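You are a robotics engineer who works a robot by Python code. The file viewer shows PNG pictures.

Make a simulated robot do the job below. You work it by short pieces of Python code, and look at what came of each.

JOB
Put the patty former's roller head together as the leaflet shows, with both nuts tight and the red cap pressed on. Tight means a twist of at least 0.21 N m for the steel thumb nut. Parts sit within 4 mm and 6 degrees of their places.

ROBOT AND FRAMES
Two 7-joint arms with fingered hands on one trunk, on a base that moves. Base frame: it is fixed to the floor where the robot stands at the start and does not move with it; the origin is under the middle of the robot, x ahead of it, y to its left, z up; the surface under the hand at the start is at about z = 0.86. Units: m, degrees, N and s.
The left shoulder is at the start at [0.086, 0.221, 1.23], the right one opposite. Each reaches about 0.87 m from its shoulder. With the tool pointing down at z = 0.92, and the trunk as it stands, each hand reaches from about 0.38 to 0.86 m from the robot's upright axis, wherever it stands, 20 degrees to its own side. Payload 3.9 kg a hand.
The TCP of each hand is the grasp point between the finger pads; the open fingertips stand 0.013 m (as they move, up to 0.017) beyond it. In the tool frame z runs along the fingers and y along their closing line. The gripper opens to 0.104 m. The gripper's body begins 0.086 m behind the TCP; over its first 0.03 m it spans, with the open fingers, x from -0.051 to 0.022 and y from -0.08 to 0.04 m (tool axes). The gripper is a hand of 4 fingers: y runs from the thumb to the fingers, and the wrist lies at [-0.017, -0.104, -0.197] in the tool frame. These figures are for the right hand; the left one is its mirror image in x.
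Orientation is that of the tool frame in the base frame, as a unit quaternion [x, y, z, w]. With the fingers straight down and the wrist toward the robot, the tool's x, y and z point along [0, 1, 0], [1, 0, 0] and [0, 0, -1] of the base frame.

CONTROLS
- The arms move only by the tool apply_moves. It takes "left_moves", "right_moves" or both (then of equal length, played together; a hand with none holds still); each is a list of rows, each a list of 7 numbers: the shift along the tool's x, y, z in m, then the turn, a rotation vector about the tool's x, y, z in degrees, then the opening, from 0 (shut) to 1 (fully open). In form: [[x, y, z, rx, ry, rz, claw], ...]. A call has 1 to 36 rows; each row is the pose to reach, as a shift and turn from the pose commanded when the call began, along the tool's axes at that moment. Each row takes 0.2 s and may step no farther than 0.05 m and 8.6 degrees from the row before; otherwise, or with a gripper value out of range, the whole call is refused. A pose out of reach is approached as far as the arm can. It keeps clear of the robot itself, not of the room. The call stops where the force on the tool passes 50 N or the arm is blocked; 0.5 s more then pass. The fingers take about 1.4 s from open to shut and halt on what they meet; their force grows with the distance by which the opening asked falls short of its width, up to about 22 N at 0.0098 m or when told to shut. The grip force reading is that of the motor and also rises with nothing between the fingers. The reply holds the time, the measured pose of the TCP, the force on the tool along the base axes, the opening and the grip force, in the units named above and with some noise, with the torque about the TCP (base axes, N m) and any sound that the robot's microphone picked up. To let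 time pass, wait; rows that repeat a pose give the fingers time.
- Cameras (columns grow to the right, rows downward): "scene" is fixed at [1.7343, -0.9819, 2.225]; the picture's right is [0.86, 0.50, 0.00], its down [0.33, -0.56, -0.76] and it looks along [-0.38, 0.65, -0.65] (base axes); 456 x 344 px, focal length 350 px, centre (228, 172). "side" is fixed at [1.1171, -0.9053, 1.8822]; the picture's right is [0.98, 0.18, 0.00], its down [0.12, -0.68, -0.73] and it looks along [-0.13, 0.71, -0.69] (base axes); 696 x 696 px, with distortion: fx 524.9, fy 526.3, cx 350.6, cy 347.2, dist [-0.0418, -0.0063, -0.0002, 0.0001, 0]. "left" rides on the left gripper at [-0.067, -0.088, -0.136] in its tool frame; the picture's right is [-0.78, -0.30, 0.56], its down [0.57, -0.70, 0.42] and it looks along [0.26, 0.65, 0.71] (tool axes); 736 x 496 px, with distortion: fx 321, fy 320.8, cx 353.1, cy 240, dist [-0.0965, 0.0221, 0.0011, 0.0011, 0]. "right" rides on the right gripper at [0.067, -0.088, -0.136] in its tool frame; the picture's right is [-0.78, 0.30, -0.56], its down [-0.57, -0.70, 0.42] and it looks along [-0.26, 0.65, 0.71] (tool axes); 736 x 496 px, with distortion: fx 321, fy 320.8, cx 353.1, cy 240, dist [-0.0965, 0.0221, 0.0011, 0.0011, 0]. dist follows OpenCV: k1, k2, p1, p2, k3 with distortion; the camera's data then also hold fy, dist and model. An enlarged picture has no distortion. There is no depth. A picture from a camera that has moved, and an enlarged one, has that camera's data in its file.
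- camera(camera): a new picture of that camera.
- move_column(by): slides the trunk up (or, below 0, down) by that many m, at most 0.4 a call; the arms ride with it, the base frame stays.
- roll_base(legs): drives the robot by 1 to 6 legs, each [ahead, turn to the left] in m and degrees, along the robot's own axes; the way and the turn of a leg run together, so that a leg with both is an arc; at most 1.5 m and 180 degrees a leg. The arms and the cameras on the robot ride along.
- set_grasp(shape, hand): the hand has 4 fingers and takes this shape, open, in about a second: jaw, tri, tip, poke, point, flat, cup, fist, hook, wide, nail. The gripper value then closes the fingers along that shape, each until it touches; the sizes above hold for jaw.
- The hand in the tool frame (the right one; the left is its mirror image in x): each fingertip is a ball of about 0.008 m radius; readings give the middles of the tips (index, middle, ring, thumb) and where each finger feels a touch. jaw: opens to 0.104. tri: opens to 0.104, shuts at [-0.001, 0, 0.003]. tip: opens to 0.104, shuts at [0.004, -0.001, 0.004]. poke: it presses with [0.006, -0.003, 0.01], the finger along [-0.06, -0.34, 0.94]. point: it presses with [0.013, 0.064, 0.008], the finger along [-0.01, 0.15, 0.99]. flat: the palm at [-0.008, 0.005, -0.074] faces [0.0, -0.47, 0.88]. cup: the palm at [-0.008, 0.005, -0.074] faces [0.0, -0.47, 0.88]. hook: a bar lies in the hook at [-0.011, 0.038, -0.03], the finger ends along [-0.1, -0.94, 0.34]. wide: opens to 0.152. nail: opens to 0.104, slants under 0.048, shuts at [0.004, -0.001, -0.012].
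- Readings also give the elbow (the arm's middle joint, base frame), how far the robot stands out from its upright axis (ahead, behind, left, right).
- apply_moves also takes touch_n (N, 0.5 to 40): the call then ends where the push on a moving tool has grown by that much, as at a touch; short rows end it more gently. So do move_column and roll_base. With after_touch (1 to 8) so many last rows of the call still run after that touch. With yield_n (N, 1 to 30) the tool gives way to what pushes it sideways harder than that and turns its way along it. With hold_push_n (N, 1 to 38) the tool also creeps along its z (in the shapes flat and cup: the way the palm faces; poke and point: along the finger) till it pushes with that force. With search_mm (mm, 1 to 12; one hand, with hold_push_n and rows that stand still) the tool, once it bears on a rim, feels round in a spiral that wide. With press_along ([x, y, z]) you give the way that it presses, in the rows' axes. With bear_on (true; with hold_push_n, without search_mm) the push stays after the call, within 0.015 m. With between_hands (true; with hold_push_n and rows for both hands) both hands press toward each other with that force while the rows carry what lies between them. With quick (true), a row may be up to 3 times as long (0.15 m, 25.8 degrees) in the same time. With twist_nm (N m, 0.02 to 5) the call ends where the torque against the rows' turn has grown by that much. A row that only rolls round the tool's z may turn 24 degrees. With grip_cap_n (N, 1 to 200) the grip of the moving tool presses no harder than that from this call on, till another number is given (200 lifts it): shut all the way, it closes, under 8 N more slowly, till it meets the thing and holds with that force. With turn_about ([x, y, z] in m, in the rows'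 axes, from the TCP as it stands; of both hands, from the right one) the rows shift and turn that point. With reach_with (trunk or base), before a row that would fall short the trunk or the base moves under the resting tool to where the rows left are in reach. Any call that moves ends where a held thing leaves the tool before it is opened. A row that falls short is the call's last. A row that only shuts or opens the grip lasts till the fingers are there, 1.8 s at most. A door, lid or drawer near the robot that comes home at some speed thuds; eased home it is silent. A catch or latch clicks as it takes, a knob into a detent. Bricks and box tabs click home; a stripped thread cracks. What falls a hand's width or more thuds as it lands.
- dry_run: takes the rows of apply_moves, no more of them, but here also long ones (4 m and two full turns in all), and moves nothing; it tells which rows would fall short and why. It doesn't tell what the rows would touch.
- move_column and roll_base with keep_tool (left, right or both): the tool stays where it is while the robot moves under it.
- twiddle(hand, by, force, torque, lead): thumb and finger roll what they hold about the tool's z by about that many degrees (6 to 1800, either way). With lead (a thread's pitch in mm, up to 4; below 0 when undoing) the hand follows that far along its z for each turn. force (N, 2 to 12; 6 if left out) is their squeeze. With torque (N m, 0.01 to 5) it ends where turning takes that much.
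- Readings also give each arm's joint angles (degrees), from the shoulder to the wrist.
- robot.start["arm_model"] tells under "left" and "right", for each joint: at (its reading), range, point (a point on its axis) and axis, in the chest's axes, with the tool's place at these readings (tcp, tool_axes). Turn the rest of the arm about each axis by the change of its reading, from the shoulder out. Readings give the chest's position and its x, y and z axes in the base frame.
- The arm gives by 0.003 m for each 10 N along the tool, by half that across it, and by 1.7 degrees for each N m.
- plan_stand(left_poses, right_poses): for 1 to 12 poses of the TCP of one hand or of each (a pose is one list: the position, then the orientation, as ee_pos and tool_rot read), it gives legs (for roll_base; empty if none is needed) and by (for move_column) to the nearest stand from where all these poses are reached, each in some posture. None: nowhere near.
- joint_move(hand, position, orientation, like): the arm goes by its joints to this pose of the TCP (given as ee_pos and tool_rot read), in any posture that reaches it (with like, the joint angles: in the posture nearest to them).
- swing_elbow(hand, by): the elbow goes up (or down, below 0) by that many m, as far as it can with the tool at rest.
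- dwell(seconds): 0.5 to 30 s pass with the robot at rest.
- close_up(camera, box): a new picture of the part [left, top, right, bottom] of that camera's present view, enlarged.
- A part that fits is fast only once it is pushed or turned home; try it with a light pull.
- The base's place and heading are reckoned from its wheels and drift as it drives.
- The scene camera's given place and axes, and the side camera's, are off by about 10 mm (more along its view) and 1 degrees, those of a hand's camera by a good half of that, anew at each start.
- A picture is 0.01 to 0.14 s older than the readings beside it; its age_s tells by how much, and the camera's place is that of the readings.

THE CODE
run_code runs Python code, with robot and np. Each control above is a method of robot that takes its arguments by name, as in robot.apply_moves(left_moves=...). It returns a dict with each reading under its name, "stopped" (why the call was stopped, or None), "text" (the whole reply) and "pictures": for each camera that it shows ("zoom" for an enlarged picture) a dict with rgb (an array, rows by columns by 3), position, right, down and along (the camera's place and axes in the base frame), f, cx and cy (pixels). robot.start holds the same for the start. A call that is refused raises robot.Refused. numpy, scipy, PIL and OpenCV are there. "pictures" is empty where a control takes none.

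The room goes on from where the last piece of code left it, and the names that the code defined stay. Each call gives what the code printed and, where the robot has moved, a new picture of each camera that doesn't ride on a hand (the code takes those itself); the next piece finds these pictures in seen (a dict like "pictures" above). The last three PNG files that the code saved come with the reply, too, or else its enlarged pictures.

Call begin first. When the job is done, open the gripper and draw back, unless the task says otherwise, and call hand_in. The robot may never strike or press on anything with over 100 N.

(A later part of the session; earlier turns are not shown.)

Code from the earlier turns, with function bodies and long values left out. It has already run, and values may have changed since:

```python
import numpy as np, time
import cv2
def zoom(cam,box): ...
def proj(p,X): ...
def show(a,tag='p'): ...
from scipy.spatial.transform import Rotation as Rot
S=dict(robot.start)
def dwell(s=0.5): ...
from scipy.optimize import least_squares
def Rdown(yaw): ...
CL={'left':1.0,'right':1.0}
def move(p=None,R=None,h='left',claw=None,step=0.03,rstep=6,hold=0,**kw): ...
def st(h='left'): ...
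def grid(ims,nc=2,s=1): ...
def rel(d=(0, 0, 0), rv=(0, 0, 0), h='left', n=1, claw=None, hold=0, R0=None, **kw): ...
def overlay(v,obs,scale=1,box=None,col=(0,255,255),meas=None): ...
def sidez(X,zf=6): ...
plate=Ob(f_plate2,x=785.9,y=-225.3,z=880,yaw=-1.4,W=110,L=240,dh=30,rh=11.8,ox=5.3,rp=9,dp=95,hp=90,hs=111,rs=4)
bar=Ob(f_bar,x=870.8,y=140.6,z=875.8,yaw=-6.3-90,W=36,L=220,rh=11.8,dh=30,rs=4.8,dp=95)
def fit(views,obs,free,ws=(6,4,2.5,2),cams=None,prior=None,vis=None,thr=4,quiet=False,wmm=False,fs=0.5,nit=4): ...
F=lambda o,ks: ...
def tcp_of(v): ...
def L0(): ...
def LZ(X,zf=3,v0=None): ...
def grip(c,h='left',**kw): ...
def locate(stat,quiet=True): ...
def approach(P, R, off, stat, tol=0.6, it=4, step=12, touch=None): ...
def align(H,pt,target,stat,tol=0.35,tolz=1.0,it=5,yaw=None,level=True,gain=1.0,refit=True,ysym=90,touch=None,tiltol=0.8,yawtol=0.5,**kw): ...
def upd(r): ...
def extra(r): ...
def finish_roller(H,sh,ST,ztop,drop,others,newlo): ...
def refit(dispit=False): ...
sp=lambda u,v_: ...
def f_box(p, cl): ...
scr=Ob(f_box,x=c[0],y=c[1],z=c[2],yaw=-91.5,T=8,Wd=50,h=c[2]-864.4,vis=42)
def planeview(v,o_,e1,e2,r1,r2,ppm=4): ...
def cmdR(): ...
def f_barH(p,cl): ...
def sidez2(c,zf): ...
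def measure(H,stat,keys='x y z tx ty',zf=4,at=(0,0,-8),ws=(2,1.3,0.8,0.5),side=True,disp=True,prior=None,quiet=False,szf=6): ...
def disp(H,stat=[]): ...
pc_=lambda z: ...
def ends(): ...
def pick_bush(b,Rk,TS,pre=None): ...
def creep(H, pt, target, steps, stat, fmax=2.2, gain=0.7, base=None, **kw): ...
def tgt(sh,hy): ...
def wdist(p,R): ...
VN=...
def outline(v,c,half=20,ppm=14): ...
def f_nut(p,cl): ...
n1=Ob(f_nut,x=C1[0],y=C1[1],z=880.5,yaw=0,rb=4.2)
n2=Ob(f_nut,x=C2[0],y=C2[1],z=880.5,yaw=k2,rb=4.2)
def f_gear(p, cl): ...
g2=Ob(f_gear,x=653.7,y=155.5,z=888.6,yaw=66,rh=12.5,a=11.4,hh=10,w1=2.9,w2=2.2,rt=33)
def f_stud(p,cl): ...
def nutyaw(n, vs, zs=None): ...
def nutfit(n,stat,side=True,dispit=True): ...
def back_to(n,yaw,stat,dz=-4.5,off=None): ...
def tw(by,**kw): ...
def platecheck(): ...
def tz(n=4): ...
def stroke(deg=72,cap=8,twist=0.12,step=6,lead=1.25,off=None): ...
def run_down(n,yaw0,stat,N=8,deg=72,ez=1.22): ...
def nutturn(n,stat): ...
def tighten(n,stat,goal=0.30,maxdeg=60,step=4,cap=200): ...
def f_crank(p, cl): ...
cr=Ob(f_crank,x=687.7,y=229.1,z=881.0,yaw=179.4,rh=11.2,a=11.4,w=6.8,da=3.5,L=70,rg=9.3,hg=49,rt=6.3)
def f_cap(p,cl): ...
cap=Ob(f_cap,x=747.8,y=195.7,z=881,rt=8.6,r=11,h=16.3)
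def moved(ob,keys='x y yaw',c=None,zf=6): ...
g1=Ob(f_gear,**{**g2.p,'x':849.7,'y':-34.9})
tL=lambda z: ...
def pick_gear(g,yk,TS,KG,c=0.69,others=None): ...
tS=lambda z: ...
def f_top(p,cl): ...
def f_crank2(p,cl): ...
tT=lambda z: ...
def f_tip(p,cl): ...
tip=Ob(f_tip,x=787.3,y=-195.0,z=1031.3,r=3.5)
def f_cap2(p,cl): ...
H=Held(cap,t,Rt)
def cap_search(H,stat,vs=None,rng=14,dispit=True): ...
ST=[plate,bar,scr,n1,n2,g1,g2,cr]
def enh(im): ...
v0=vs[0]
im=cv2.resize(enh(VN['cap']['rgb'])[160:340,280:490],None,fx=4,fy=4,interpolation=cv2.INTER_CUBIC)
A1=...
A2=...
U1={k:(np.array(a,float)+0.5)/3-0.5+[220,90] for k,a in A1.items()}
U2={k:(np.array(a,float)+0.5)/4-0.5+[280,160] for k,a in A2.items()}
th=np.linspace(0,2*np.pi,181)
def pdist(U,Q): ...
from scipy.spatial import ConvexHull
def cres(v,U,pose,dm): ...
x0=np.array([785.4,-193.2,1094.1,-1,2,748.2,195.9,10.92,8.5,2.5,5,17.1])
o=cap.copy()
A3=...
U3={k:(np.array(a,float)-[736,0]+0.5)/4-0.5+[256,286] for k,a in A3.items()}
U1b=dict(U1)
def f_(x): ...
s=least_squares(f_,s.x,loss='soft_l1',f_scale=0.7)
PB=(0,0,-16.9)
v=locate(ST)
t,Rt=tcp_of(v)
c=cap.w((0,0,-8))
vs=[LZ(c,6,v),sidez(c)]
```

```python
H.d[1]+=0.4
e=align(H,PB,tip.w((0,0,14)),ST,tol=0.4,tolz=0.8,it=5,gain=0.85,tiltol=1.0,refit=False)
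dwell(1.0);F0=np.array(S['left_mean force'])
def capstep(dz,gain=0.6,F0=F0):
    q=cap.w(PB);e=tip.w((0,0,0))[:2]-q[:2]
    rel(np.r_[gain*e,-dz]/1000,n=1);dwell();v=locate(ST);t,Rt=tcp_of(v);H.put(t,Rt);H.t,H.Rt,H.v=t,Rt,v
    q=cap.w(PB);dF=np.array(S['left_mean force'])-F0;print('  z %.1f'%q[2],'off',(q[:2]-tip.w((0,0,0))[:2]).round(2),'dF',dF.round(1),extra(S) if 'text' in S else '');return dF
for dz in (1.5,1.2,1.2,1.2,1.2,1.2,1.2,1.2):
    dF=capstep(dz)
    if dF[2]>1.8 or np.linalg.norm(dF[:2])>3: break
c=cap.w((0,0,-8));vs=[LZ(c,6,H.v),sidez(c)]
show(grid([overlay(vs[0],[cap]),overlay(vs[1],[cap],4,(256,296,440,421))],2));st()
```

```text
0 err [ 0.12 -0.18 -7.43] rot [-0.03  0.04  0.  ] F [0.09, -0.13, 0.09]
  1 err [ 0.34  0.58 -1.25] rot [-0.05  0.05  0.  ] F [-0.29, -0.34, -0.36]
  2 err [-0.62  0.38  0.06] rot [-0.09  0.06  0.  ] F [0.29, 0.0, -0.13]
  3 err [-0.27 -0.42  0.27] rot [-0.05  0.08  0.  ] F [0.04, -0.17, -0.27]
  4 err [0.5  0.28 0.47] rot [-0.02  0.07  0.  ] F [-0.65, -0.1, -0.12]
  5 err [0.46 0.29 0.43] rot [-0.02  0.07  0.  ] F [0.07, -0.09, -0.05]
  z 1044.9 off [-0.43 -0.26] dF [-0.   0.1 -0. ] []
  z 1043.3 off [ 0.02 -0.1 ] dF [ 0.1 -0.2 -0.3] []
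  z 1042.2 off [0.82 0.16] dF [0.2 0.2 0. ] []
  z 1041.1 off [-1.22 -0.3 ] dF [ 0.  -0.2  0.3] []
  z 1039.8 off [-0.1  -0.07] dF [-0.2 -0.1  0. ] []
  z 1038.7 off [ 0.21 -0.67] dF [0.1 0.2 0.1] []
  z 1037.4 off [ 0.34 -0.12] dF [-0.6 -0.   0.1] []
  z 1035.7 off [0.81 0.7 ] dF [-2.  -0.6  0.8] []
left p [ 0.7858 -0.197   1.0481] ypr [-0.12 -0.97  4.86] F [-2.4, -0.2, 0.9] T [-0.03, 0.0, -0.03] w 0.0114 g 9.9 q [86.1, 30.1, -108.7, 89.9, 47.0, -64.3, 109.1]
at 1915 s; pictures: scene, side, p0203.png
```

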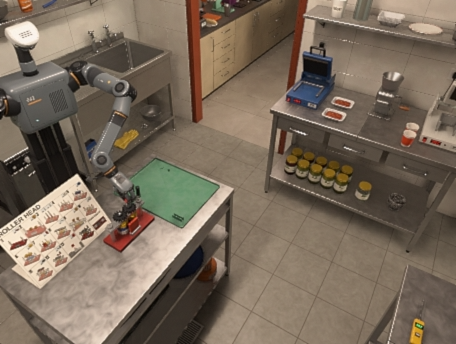

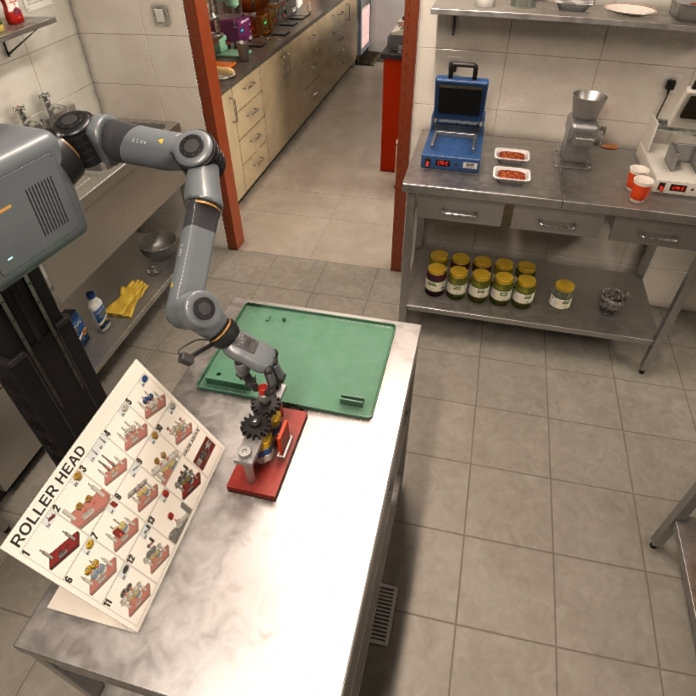

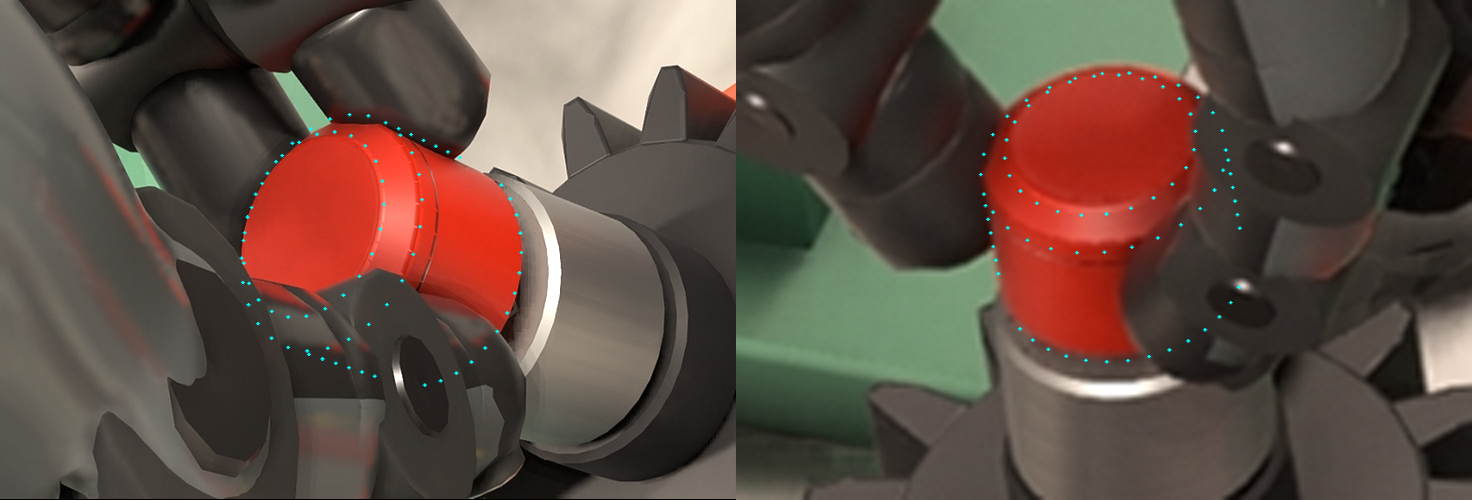

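```python
dF=capstep(0.0,gain=0.8)
for dz in (0.8,0.8,0.8,0.8,0.8,0.8):
    dF=capstep(dz,gain=0.5)
    if dF[2]>3 or np.linalg.norm(dF[:2])>3.5: break
c=cap.w((0,0,-8));vs=[LZ(c,6,H.v),sidez(c)]
show(grid([overlay(vs[0],[cap]),overlay(vs[1],[cap],4,(256,296,440,421))],2));st();print(S['left_touch'])
```

```text
z 1035.7 off [0.59 0.57] dF [-1.1 -0.  -0.1] []
  z 1035.7 off [0.46 0.34] dF [-0.6  0.2 -0.1] []
  z 1034.5 off [0.42 0.11] dF [-0.3  0.   0.1] []
  z 1033.4 off [0.37 0.03] dF [ 0.   0.2 -0.3] []
  z 1032.3 off [ 0.22 -0.09] dF [-0.4 -0.2  0.5] []
  z 1031.8 off [-0.73 -0.44] dF [ 0.3 -0.6  0. ] []
  z 1031.1 off [-0.61 -0.61] dF [0.4 0.3 1.2] []
left p [ 0.7844 -0.1989  1.0442] ypr [ 0.03 -1.22  4.94] F [0.9, 0.1, 2.8] T [0.02, -0.01, -0.02] w 0.0114 g 10.5 q [85.6, 29.6, -108.8, 89.5, 46.5, -64.4, 109.5]
[[-0.0049, 0.0092, 0.003], [0.0084, 0.0104, 0.0031], None, [0.0012, -0.0087, 0.0024]]
at 1923 s; pictures: scene, side, p0204.png
```

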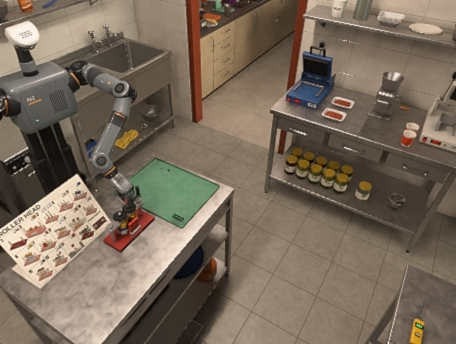

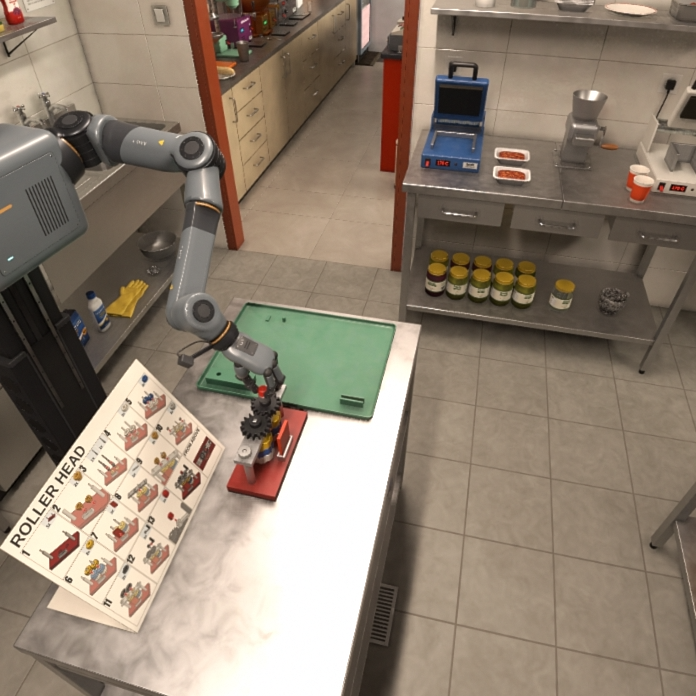

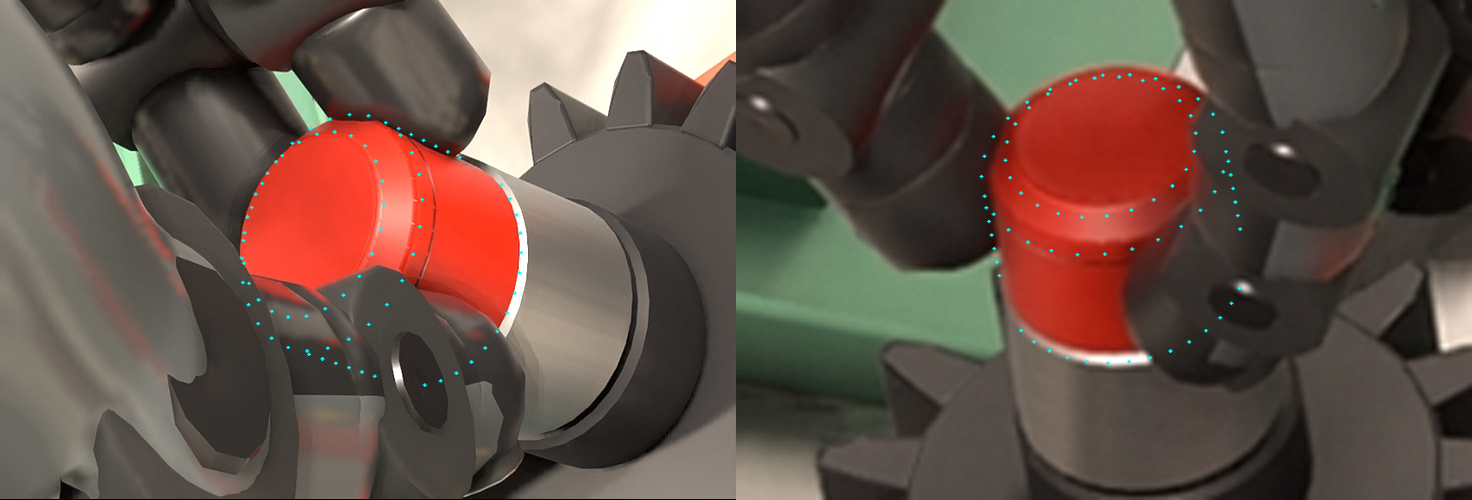

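```python
grip(0.30);dwell();rel((0,0,0.05),n=6);dwell()
move(np.array([0.793,-0.19,1.11]),Rdown(0));dwell()
def capfit(dispit=True):
    v=locate(ST);c=cap.w((0,0,-8));vs=[LZ(c,6,v),sidez(c)]
    fit(vs,[cap],F(cap,'x y z tx ty'),ws=(1.2,0.8,0.5,0.3),wmm=True,fs=0.7,prior=dict(x=1,y=1,z=2,tx=2,ty=2))
    if dispit: show(grid([overlay(vs[0],[cap]),overlay(vs[1],[cap],4,(256,296,440,421))],2))
    return vs
cap.p.update(x=787.2,y=-194.9,z=1048.6,tx=0,ty=0)
VB=capfit();zb=cap.p['z']
c=cr.w((25,0,5));v=locate(ST);vs=[LZ(c,3,v),sidez(c)];fit(vs,[cr],F(cr,'x y z tx ty yaw'),ws=(1.3,0.8,0.5),wmm=True,fs=0.7)
r=upd(robot.set_grasp(shape='poke',hand='left'));CL['left']=1.0;dwell();print(S['left_fingertips'],S['left_gripper_width']);st()
show(grid([L0()['rgb'],sidez((787,-195,1085))['rgb'][100:596]],2))
```

```text
x=786.65(0.03) y=-194.24(0.04) z=1048.21(0.07) tx=-1.57(0.30) ty=-0.56(0.30)
  med px 0.46 [(0, 24, 78), (1, 62, 78)]
x=786.73(0.05) y=-194.48(0.05) z=1031.22(0.09) tx=-3.71(0.16) ty=0.08(0.17) yaw=89.08(0.09)
  med px 0.44 [(0, 45, 124), (1, 55, 124)]
[[-0.007, -0.0019, 0.0037], [0.0109, -0.0029, -0.0449], [0.0298, -0.0069, -0.0522], [-0.01, -0.0028, -0.0373]] 0.0001
left p [ 0.7906 -0.1902  1.1089] ypr [0.16 0.24 0.24] F [-0.2, 0.2, -0.4] T [0.0, -0.01, -0.02] w 0.0001 g 0.0 q [89.9, 38.6, -104.6, 97.8, 50.4, -63.5, 107.2]
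at 1931 s; pictures: scene, side, p0205.png, p0206.png
```

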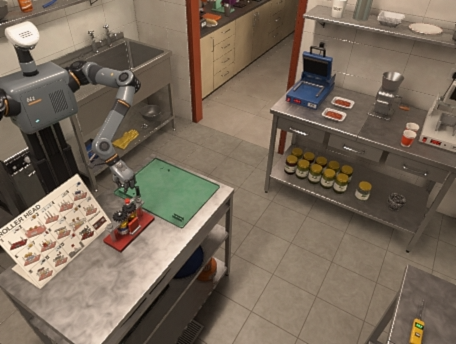

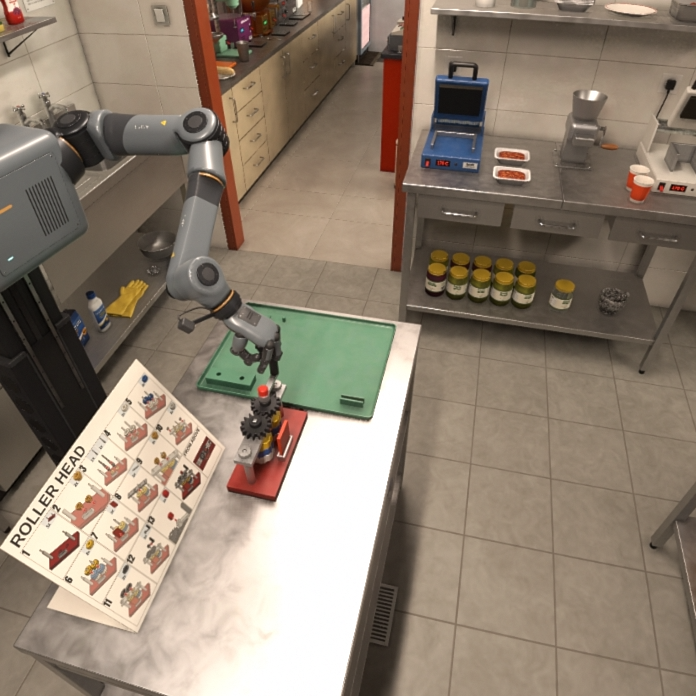

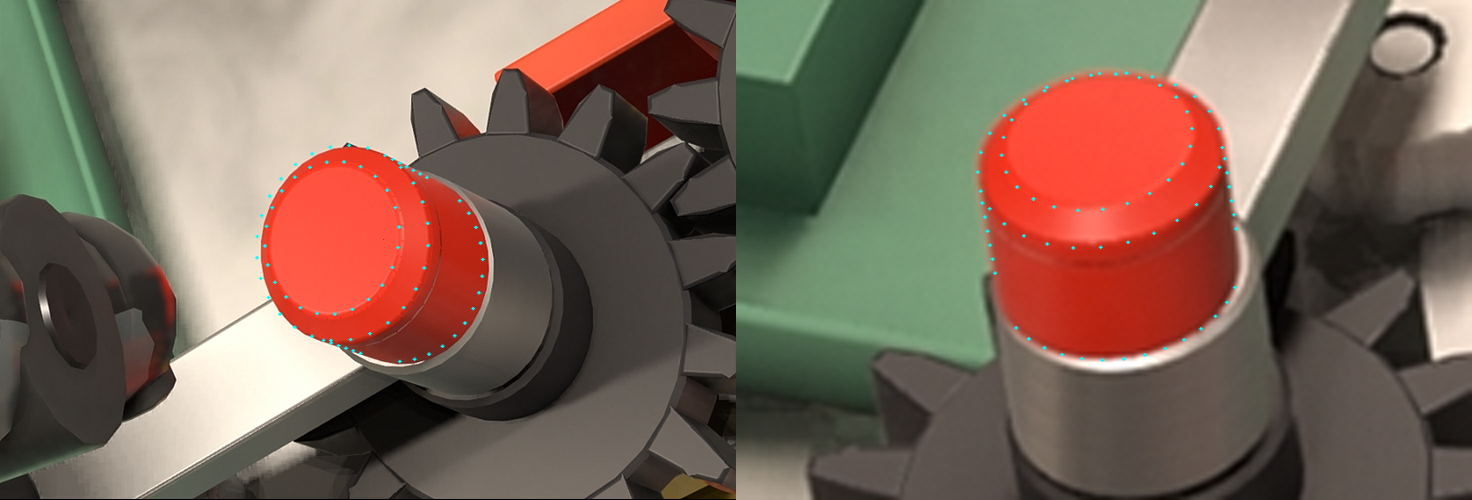

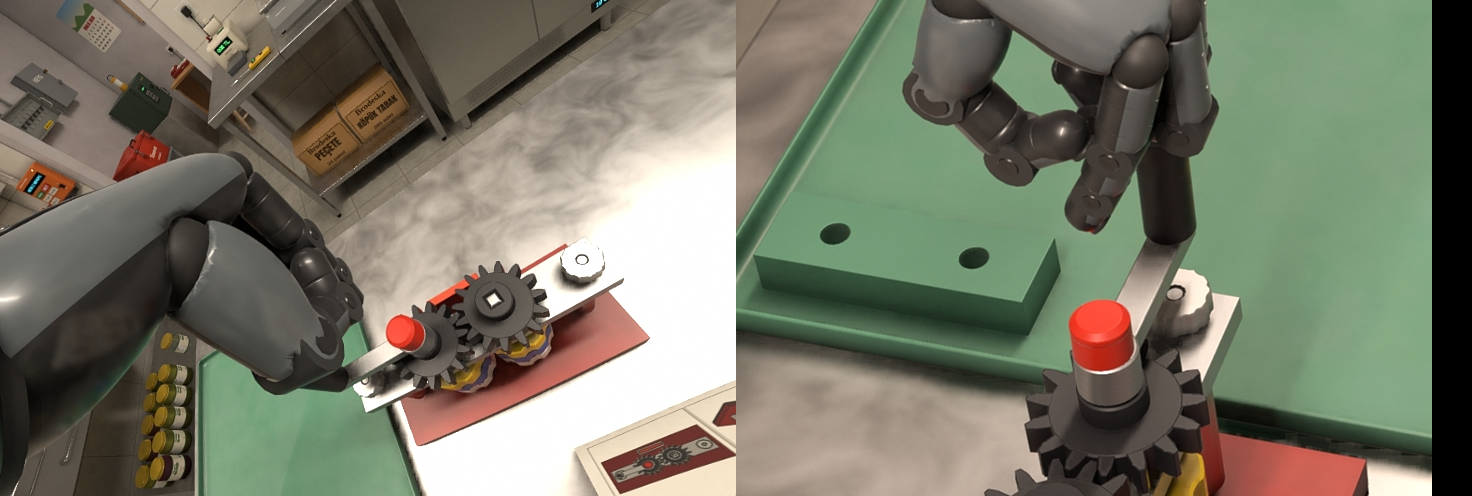

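```python
offQ=(-6.8,-1.6,3.7);ctop=np.array([787.1,-194.7,1048.2])
ST3=[plate,bar,scr,n1,n2,g1,g2]
approach(ctop+[0,0,25],Rdown(0),offQ,ST3,tol=1.2,it=2)
approach(ctop+[0,0,12],Rdown(0),offQ,ST3,tol=0.7,it=4,step=5)
def snd(r): return [l for l in r['text'].split('\n') if any(w in l.lower() for w in ('sound','click','heard','micro','crack','thud'))]
r=rel((0,0,-0.007),n=7,touch_n=3);print(snd(r));r=dwell();print(S['left_mean force'],S['left_ee_pos'],S.get('left_touch'),snd(r))
for k in range(14):
    r=rel((0,0,-0.0008),n=1);s1=snd(r);r=dwell();Fm=S['left_mean force']
    print(k,Fm,S['left_ee_pos'][2],S['left_fingertips'][0],S.get('left_touch'),s1,snd(r))
    if Fm[2]>16 or np.linalg.norm(Fm[:2])>7: break
show(sidez((787,-195,1050))['rgb'])
```

```text
approach err [-0.65 -0.47  0.31] [0.1 0.1 0.2] F [-0.02, -0.02, 0.3] n 1
approach err [-0.54  0.27 -0.1 ] [0.1 0.1 0.1] F [-0.03, 0.0, 0.23] n 2
STOPPED: stopped in row 7 (left hand): the force on the tool changed by as much as was asked; the commanded pose now li
[]
[-0.34, 0.65, 0.67] [0.7899, -0.1902, 1.0608] [[-0.0108, 0.0028, 0.0108], None, None, None] []
0 [0.99, 0.17, 1.88] 1.059 [-0.0074, 0.0001, 0.0034] [[-0.0111, 0.0034, 0.0113], None, None, None] [] []
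1 [0.65, -0.29, 2.09] 1.0603 [-0.0073, -0.0006, 0.0034] [[-0.0121, 0.0028, 0.0109], None, None, None] [] []
2 [0.02, -0.19, 2.68] 1.0591 [-0.0076, 0.0003, 0.0038] [[-0.0115, 0.0027, 0.0116], None, None, None] [] []
3 [0.3, -0.52, 5.52] 1.0589 [-0.0076, 0.0003, 0.0038] [[-0.011, 0.0045, 0.0105], None, None, None] [] []
4 [0.04, -0.01, 7.71] 1.0593 [-0.0072, 0.0016, 0.0034] [[-0.0109, 0.0037, 0.0109], None, None, None] [] []
5 [-0.47, -0.09, 7.68] 1.0594 [-0.007, 0.001, 0.0038] [[-0.0112, 0.0059, 0.0109], None, None, None] [] []
>> heard: snap
6 [-1.47, 0.56, 9.16] 1.0597 [-0.007, 0.001, 0.0038] [[-0.011, 0.0046, 0.0117], None, None, None] ['heard: snap'] []
7 [-0.95, -0.02, 9.9] 1.0596 [-0.0067, 0.0018, 0.005] [[-0.0119, 0.0052, 0.0117], None, None, None] [] []
8 [-1.13, -0.46, 11.52] 1.059 [-0.0069, 0.0007, 0.0045] [[-0.0117, 0.005, 0.0111], None, None, None] [] []
9 [-1.56, 1.39, 13.71] 1.0589 [-0.0069, 0.0007, 0.0045] [[-0.0102, 0.0056, 0.0111], None, None, None] [] []
10 [-1.34, 0.28, 14.83] 1.059 [-0.0068, 0.002, 0.0045] [[-0.0109, 0.0051, 0.0123], None, None, None] [] []
11 [-1.29, 0.73, 14.99] 1.059 [-0.0068, 0.002, 0.0045] [[-0.0111, 0.0051, 0.0116], None, None, None] [] []
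12 [-1.24, 0.6, 16.47] 1.0585 [-0.0068, 0.002, 0.0045] [[-0.0103, 0.0051, 0.0117], None, None, None] [] []
at 1950 s; pictures: scene, side, p0207.png
```

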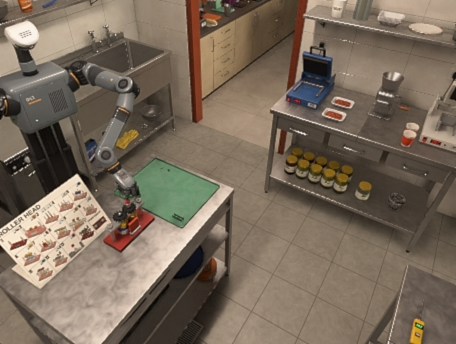

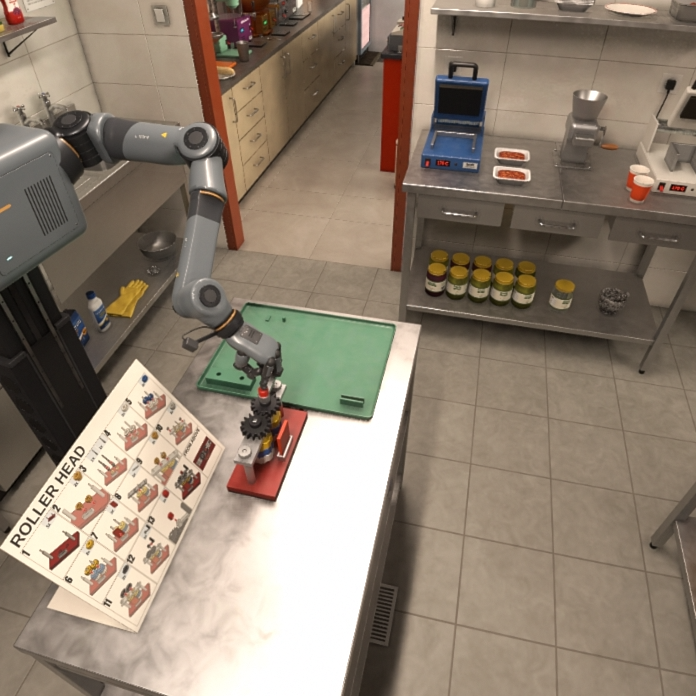

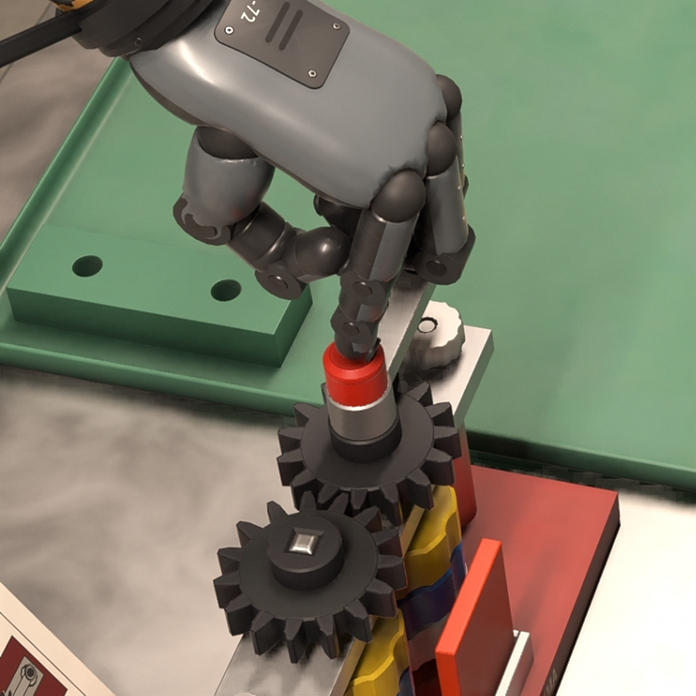

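```python
rel((0,0,0.012),n=6);rel((0,0,0.045),n=4);dwell()
move(np.array([0.793,-0.19,1.115]),Rdown(0))
r=upd(robot.set_grasp(shape='tri',hand='left'));CL['left']=1.0;grip(0.30);dwell()
VA=capfit();print('cap dz',cap.p['z']-zb)
c=cr.w((25,0,5));v=locate(ST3);vs=[LZ(c,3,v),sidez(c)];fit(vs,[cr],F(cr,'x y z tx ty yaw'),ws=(1.3,0.8,0.5),wmm=True,fs=0.7)
show(grid([overlay(vs[0],[cr]),overlay(vs[1],[cr],1.4,(85,170,610,525))],2))
```

```text
x=786.91(0.03) y=-194.85(0.03) z=1048.04(0.07) tx=-1.28(0.17) ty=0.78(0.17)
  med px 0.63 [(0, 57, 78), (1, 61, 78)]
cap dz -0.16892485638504695
x=786.99(0.04) y=-194.84(0.05) z=1031.02(0.09) tx=-2.89(0.13) ty=0.21(0.12) yaw=89.11(0.07)
  med px 0.37 [(0, 61, 124), (1, 62, 124)]
at 1958 s; pictures: scene, side, p0208.png, p0209.png
```

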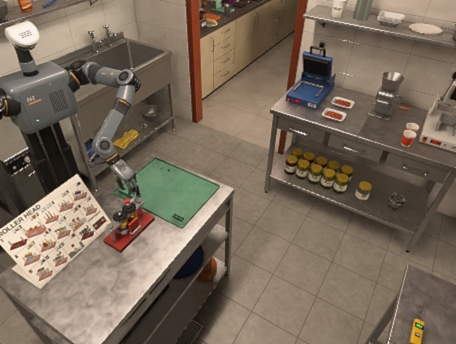

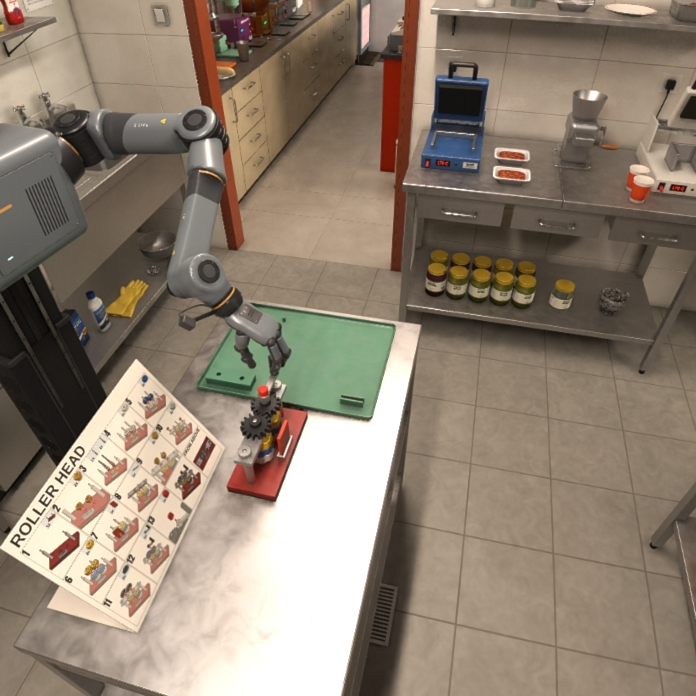

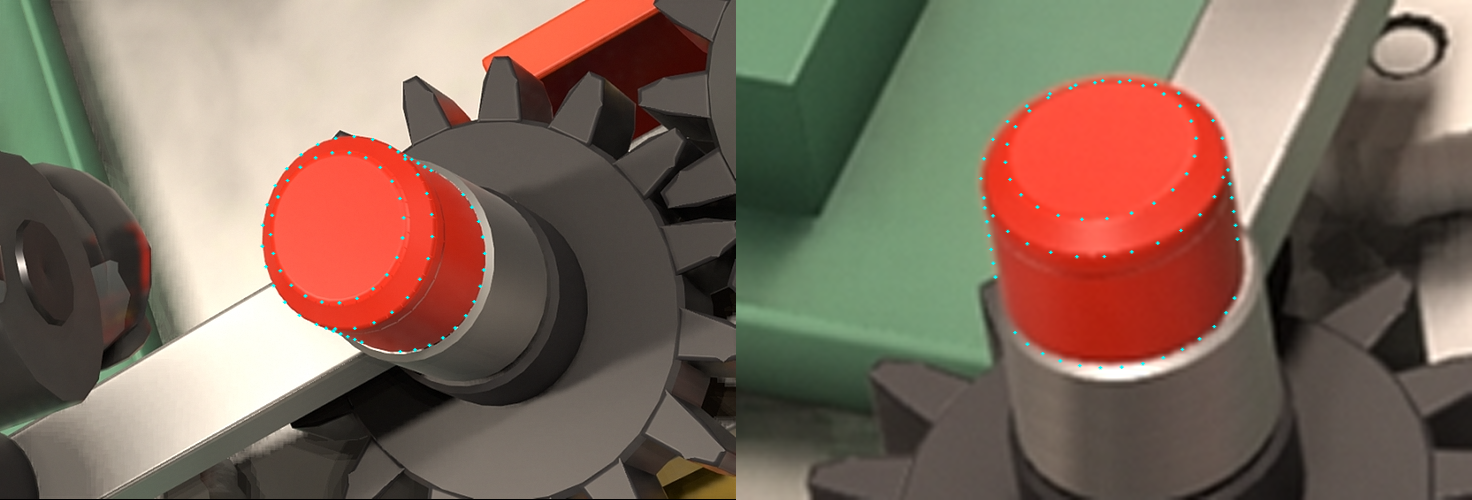

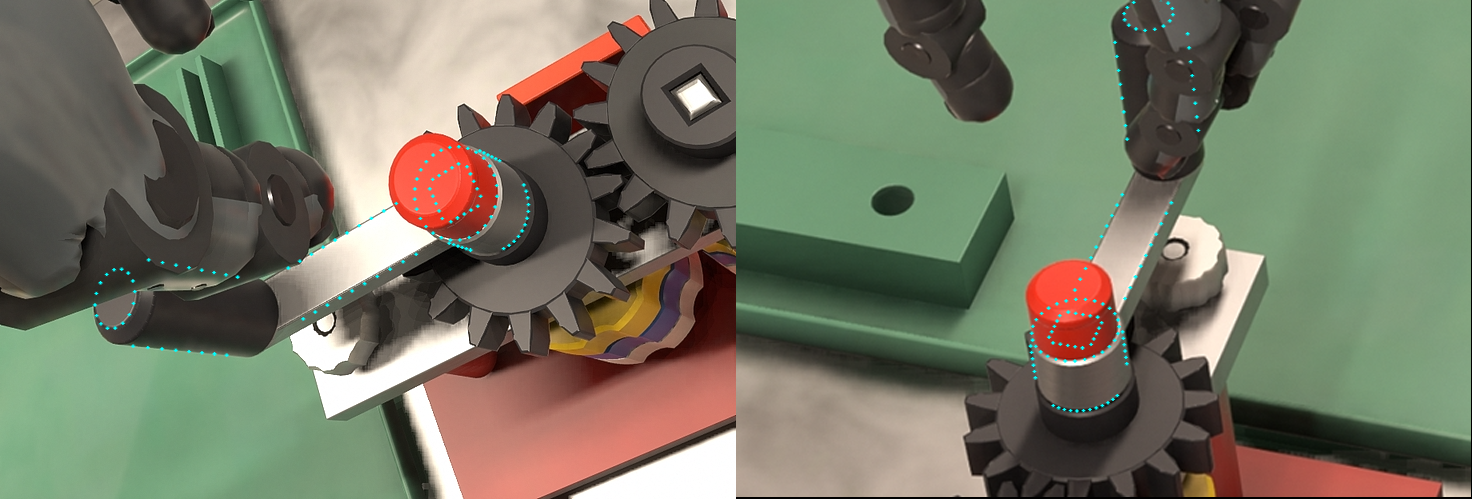

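```python
approach(cap.w((0,0,12)),Rdown(0),(1.2,1.0,3.6),ST3,tol=1.0,it=3)
t,Rt=approach(cap.w((0,0,-5.0)),Rdown(0),(1.2,1.0,3.6),ST3,tol=0.7,it=4,step=5,touch=3.5)
T0,F0=tz(3)
grip(0.0,grip_cap_n=4);T1,F1=tz(3);print(F0,F1,S['left_gripper_width'],S['left_grasp_force'])
z0_=cap.p['z'];tot=0
def capz():
    o=cap.copy();vs=[sidez(cap.w((0,0,-8)))];fit(vs,[o],F(o,'z'),ws=(1.5,1,0.6),wmm=True,quiet=True);return o.p['z']
zz0=capz()
for k in range(5):
    r=rel((0,0,0.0005),n=1);tot+=0.5;T,Fm=tz(2);print(tot,(Fm-F0).round(1),'cap rise %.2f'%(capz()-zz0),snd(r))
    if Fm[2]-F0[2]<-1.3: break
rel((0,0,-tot/1000),n=2);print(tz(2))
grip(0.30);dwell();rel((0,0,0.07),n=7);dwell()
move(np.array([0.793,-0.19,1.125]),Rdown(0));dwell();_=capfit()
```

```text
approach err [-0.62 -0.33 -0.5 ] [0.1 0.1 0.2] F [-0.29, -0.07, -0.11] n 2
approach err [ 0.5  -0.23 -0.39] [0.  0.1 0.2] F [-0.46, -0.58, -0.28] n 4
[ 0.06 -0.17 -0.01] [0.02 0.01 0.29] 0.0132 4.1
0.5 [ 0.3 -0.   0.1] cap rise -0.01 []
1.0 [ 0.5 -0.  -1.1] cap rise 0.48 []
1.5 [-0.3  0.2 -3.4] cap rise 0.42 []
(array([ 0.01 , -0.005, -0.015]), array([-0.38,  0.37,  0.08]))
x=786.84(0.04) y=-195.02(0.04) z=1048.22(0.08) tx=-1.32(0.17) ty=1.18(0.18)
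  med px 0.65 [(0, 64, 78), (1, 41, 78)]
at 1981 s; pictures: scene, side, p0210.png
```

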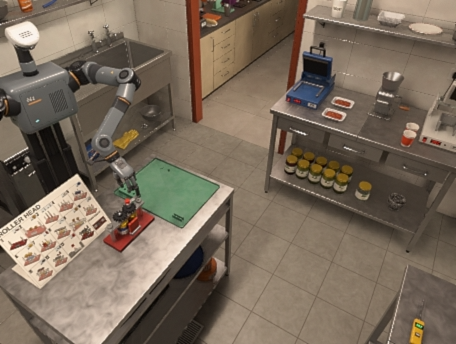

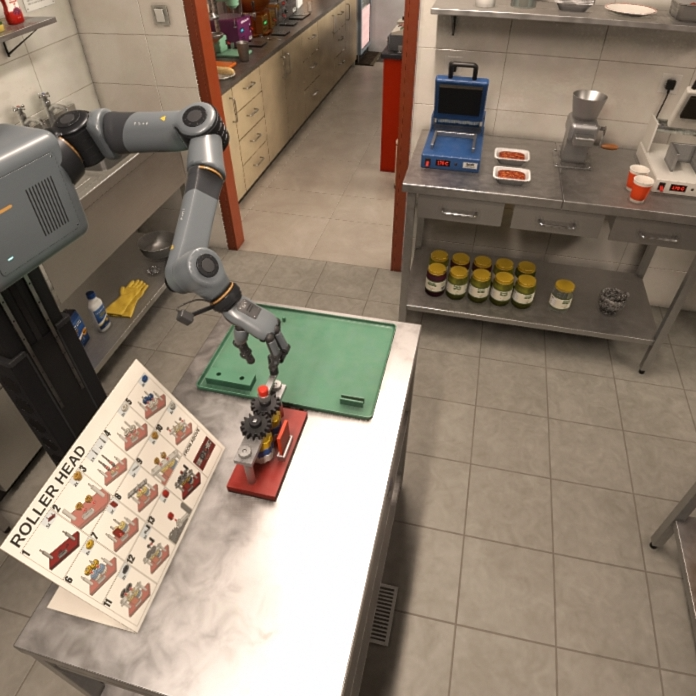

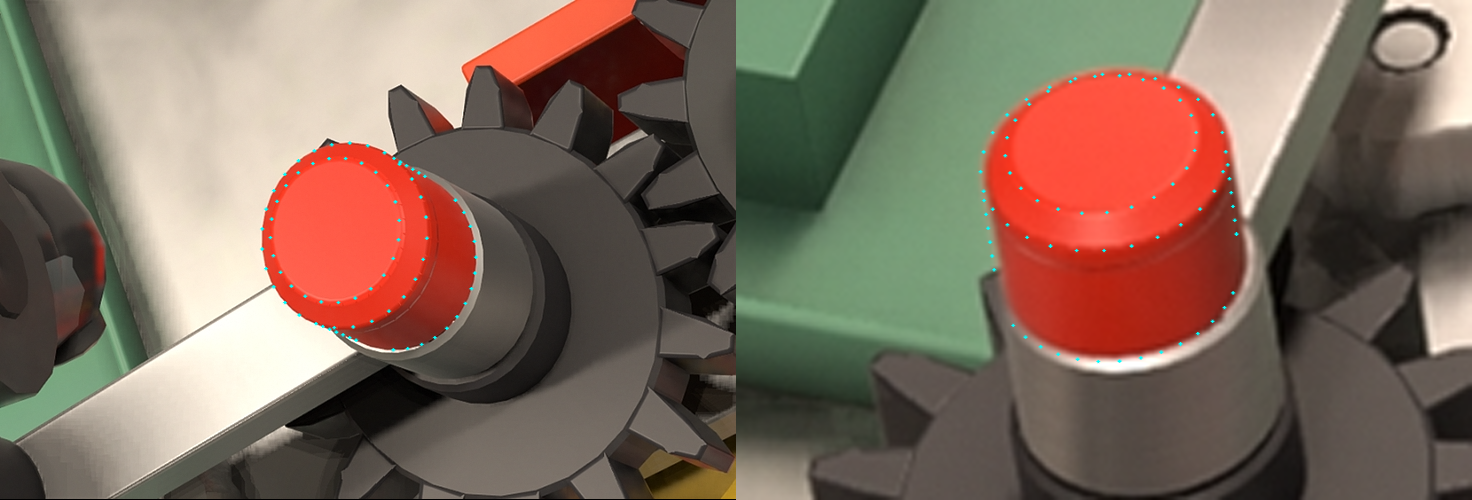

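```python
move(np.array([0.80,-0.17,1.16]),Rdown(-5));dwell()
v=locate(ST3)
for nm,ob,keys,at in (('g1',g1,'x y z tx ty yaw',(0,0,-10)),('g2',g2,'x y z tx ty yaw',(0,0,-10)),('crank',cr,'x y z tx ty yaw',(25,0,5)),('n2',n2,'x y z yaw',(0,0,0)),('n1',n1,'x y z yaw',(0,0,0)),('scr',scr,'x y z yaw',(0,0,0)),('bar',bar,'x y z yaw',(0,0,0))):
    o=ob.copy();c=o.w(at);vs=[LZ(c,3 if nm!='bar' else 1.8,v),sidez(c,6 if nm!='bar' else 4)]
    fit(vs,[o],F(o,keys),ws=(1.0,0.6,0.4),wmm=True,fs=0.7,quiet=True)
    print(nm,{k:round(float(o.p[k]),1) for k in keys.split()},'change',{k:round(float(o.p[k]-ob.p[k]),1) for k in keys.split()})
_=platecheck()
show(LZ((786,-225,990),1.9,v)['rgb'])
move(np.array([0.78,-0.02,1.18]),Rdown(-20))
r=upd(robot.set_grasp(shape='jaw',hand='left'));CL['left']=1.0
move(np.array([0.74,0.20,1.16]),Rdown(-40));dwell(2);st();print(S['left_gripper_width'],S['right_gripper_width'])
show(sidez((786,-225,970),5)['rgb'])
show(zoom('scene',[100,180,176,256])['rgb'])
```

```text
g1 {'x': 785.6, 'y': -255.0, 'z': 1012.7, 'tx': 0.1, 'ty': 0.0, 'yaw': 85.9} change {'x': 0.1, 'y': -0.0, 'z': -0.1, 'tx': 0.1, 'ty': 0.0, 'yaw': 0.0}
g2 {'x': 787.0, 'y': -194.9, 'z': 1012.8, 'tx': -0.1, 'ty': 0.1, 'yaw': 90.4} change {'x': -0.4, 'y': -0.1, 'z': 0.1, 'tx': -0.1, 'ty': 0.0, 'yaw': 0.5}
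crank {'x': 786.8, 'y': -194.8, 'z': 1031.0, 'tx': -2.6, 'ty': -0.7, 'yaw': 88.8} change {'x': -0.2, 'y': 0.0, 'z': -0.0, 'tx': 0.3, 'ty': -0.9, 'yaw': -0.3}
n2 {'x': 783.1, 'y': -320.3, 'z': 993.6, 'yaw': 305.7} change {'x': -0.1, 'y': -0.0, 'z': 0.2, 'yaw': 0.2}
n1 {'x': 788.5, 'y': -130.2, 'z': 993.0, 'yaw': 5.8} change {'x': 0.1, 'y': 0.4, 'z': -0.4, 'yaw': 1.0}
scr {'x': 832.0, 'y': -227.1, 'z': 959.2, 'yaw': -1.6} change {'x': -0.1, 'y': 0.1, 'z': -0.3, 'yaw': 0.0}
bar {'x': 785.3, 'y': -225.4, 'z': 977.8, 'yaw': -1.5} change {'x': -0.1, 'y': -0.2, 'z': -0.1, 'yaw': 0.0}
plate shift [0.01, -0.03, -0.03]
left p [0.7371 0.1988 1.1596] ypr [-39.95  -0.21  -0.1 ] F [0.7, 0.6, -0.5] T [0.05, 0.0, 0.05] w 0.1024 g 0.1 q [93.8, 110.5, -114.8, 122.2, 100.4, -27.2, -8.4]
0.1024 0.1037
at 1989 s; pictures: scene, side, p0211.png, p0212.png, p0213.png
```

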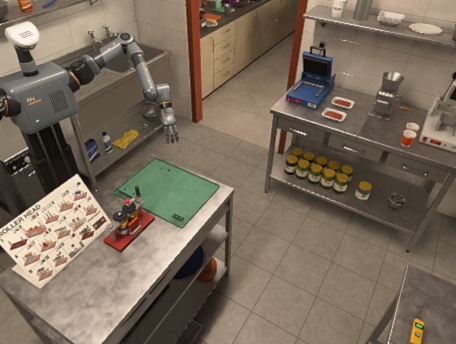

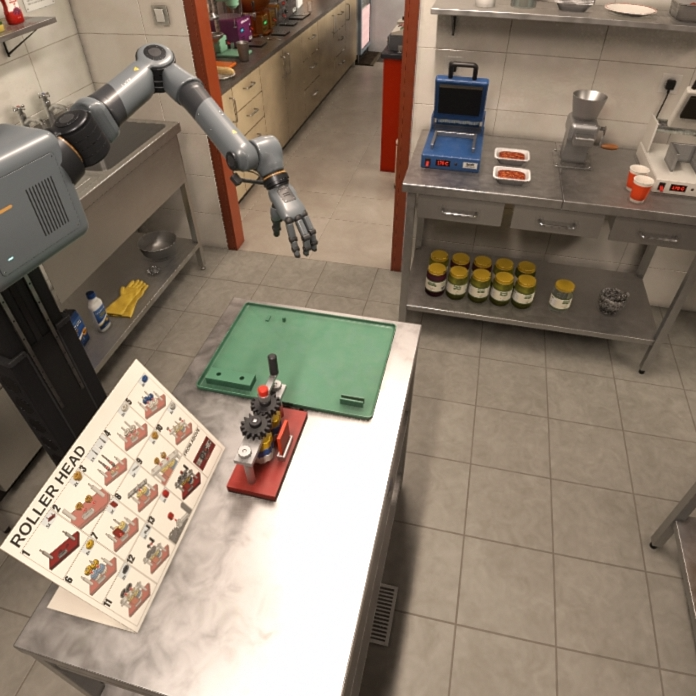

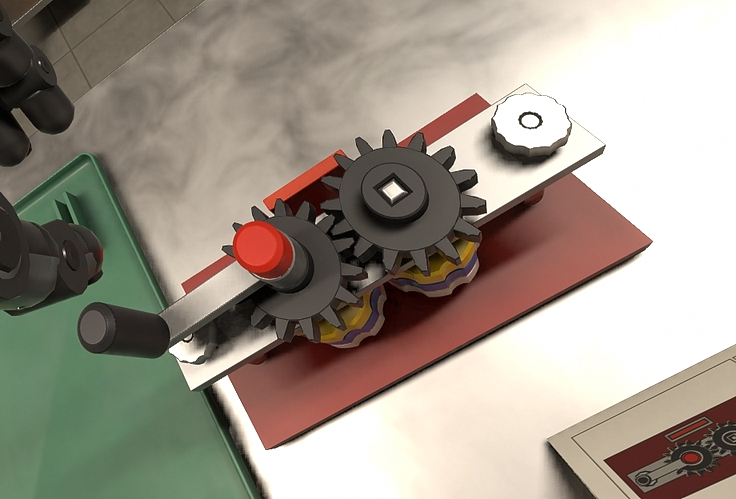

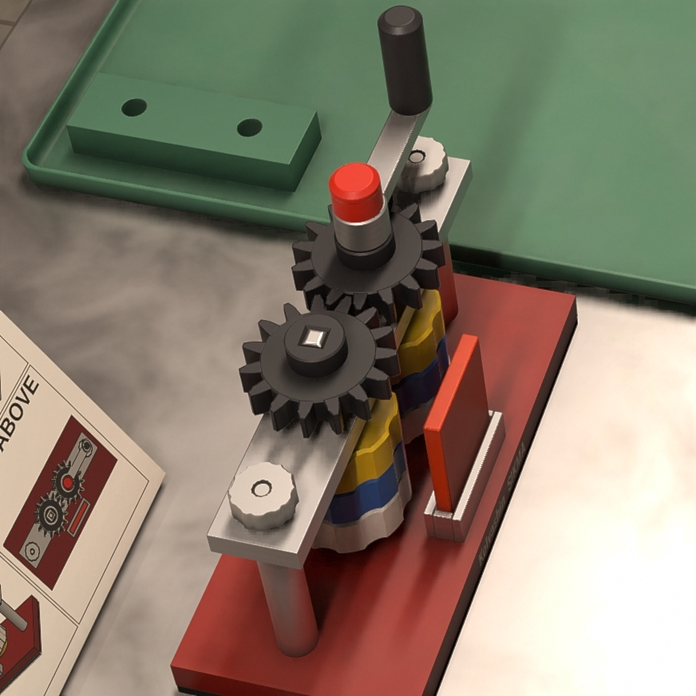

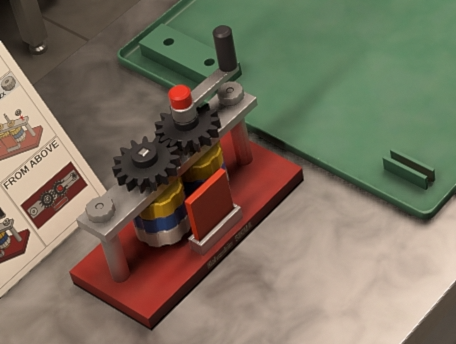

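Request:
hand_in()

```text
Handed in.
```

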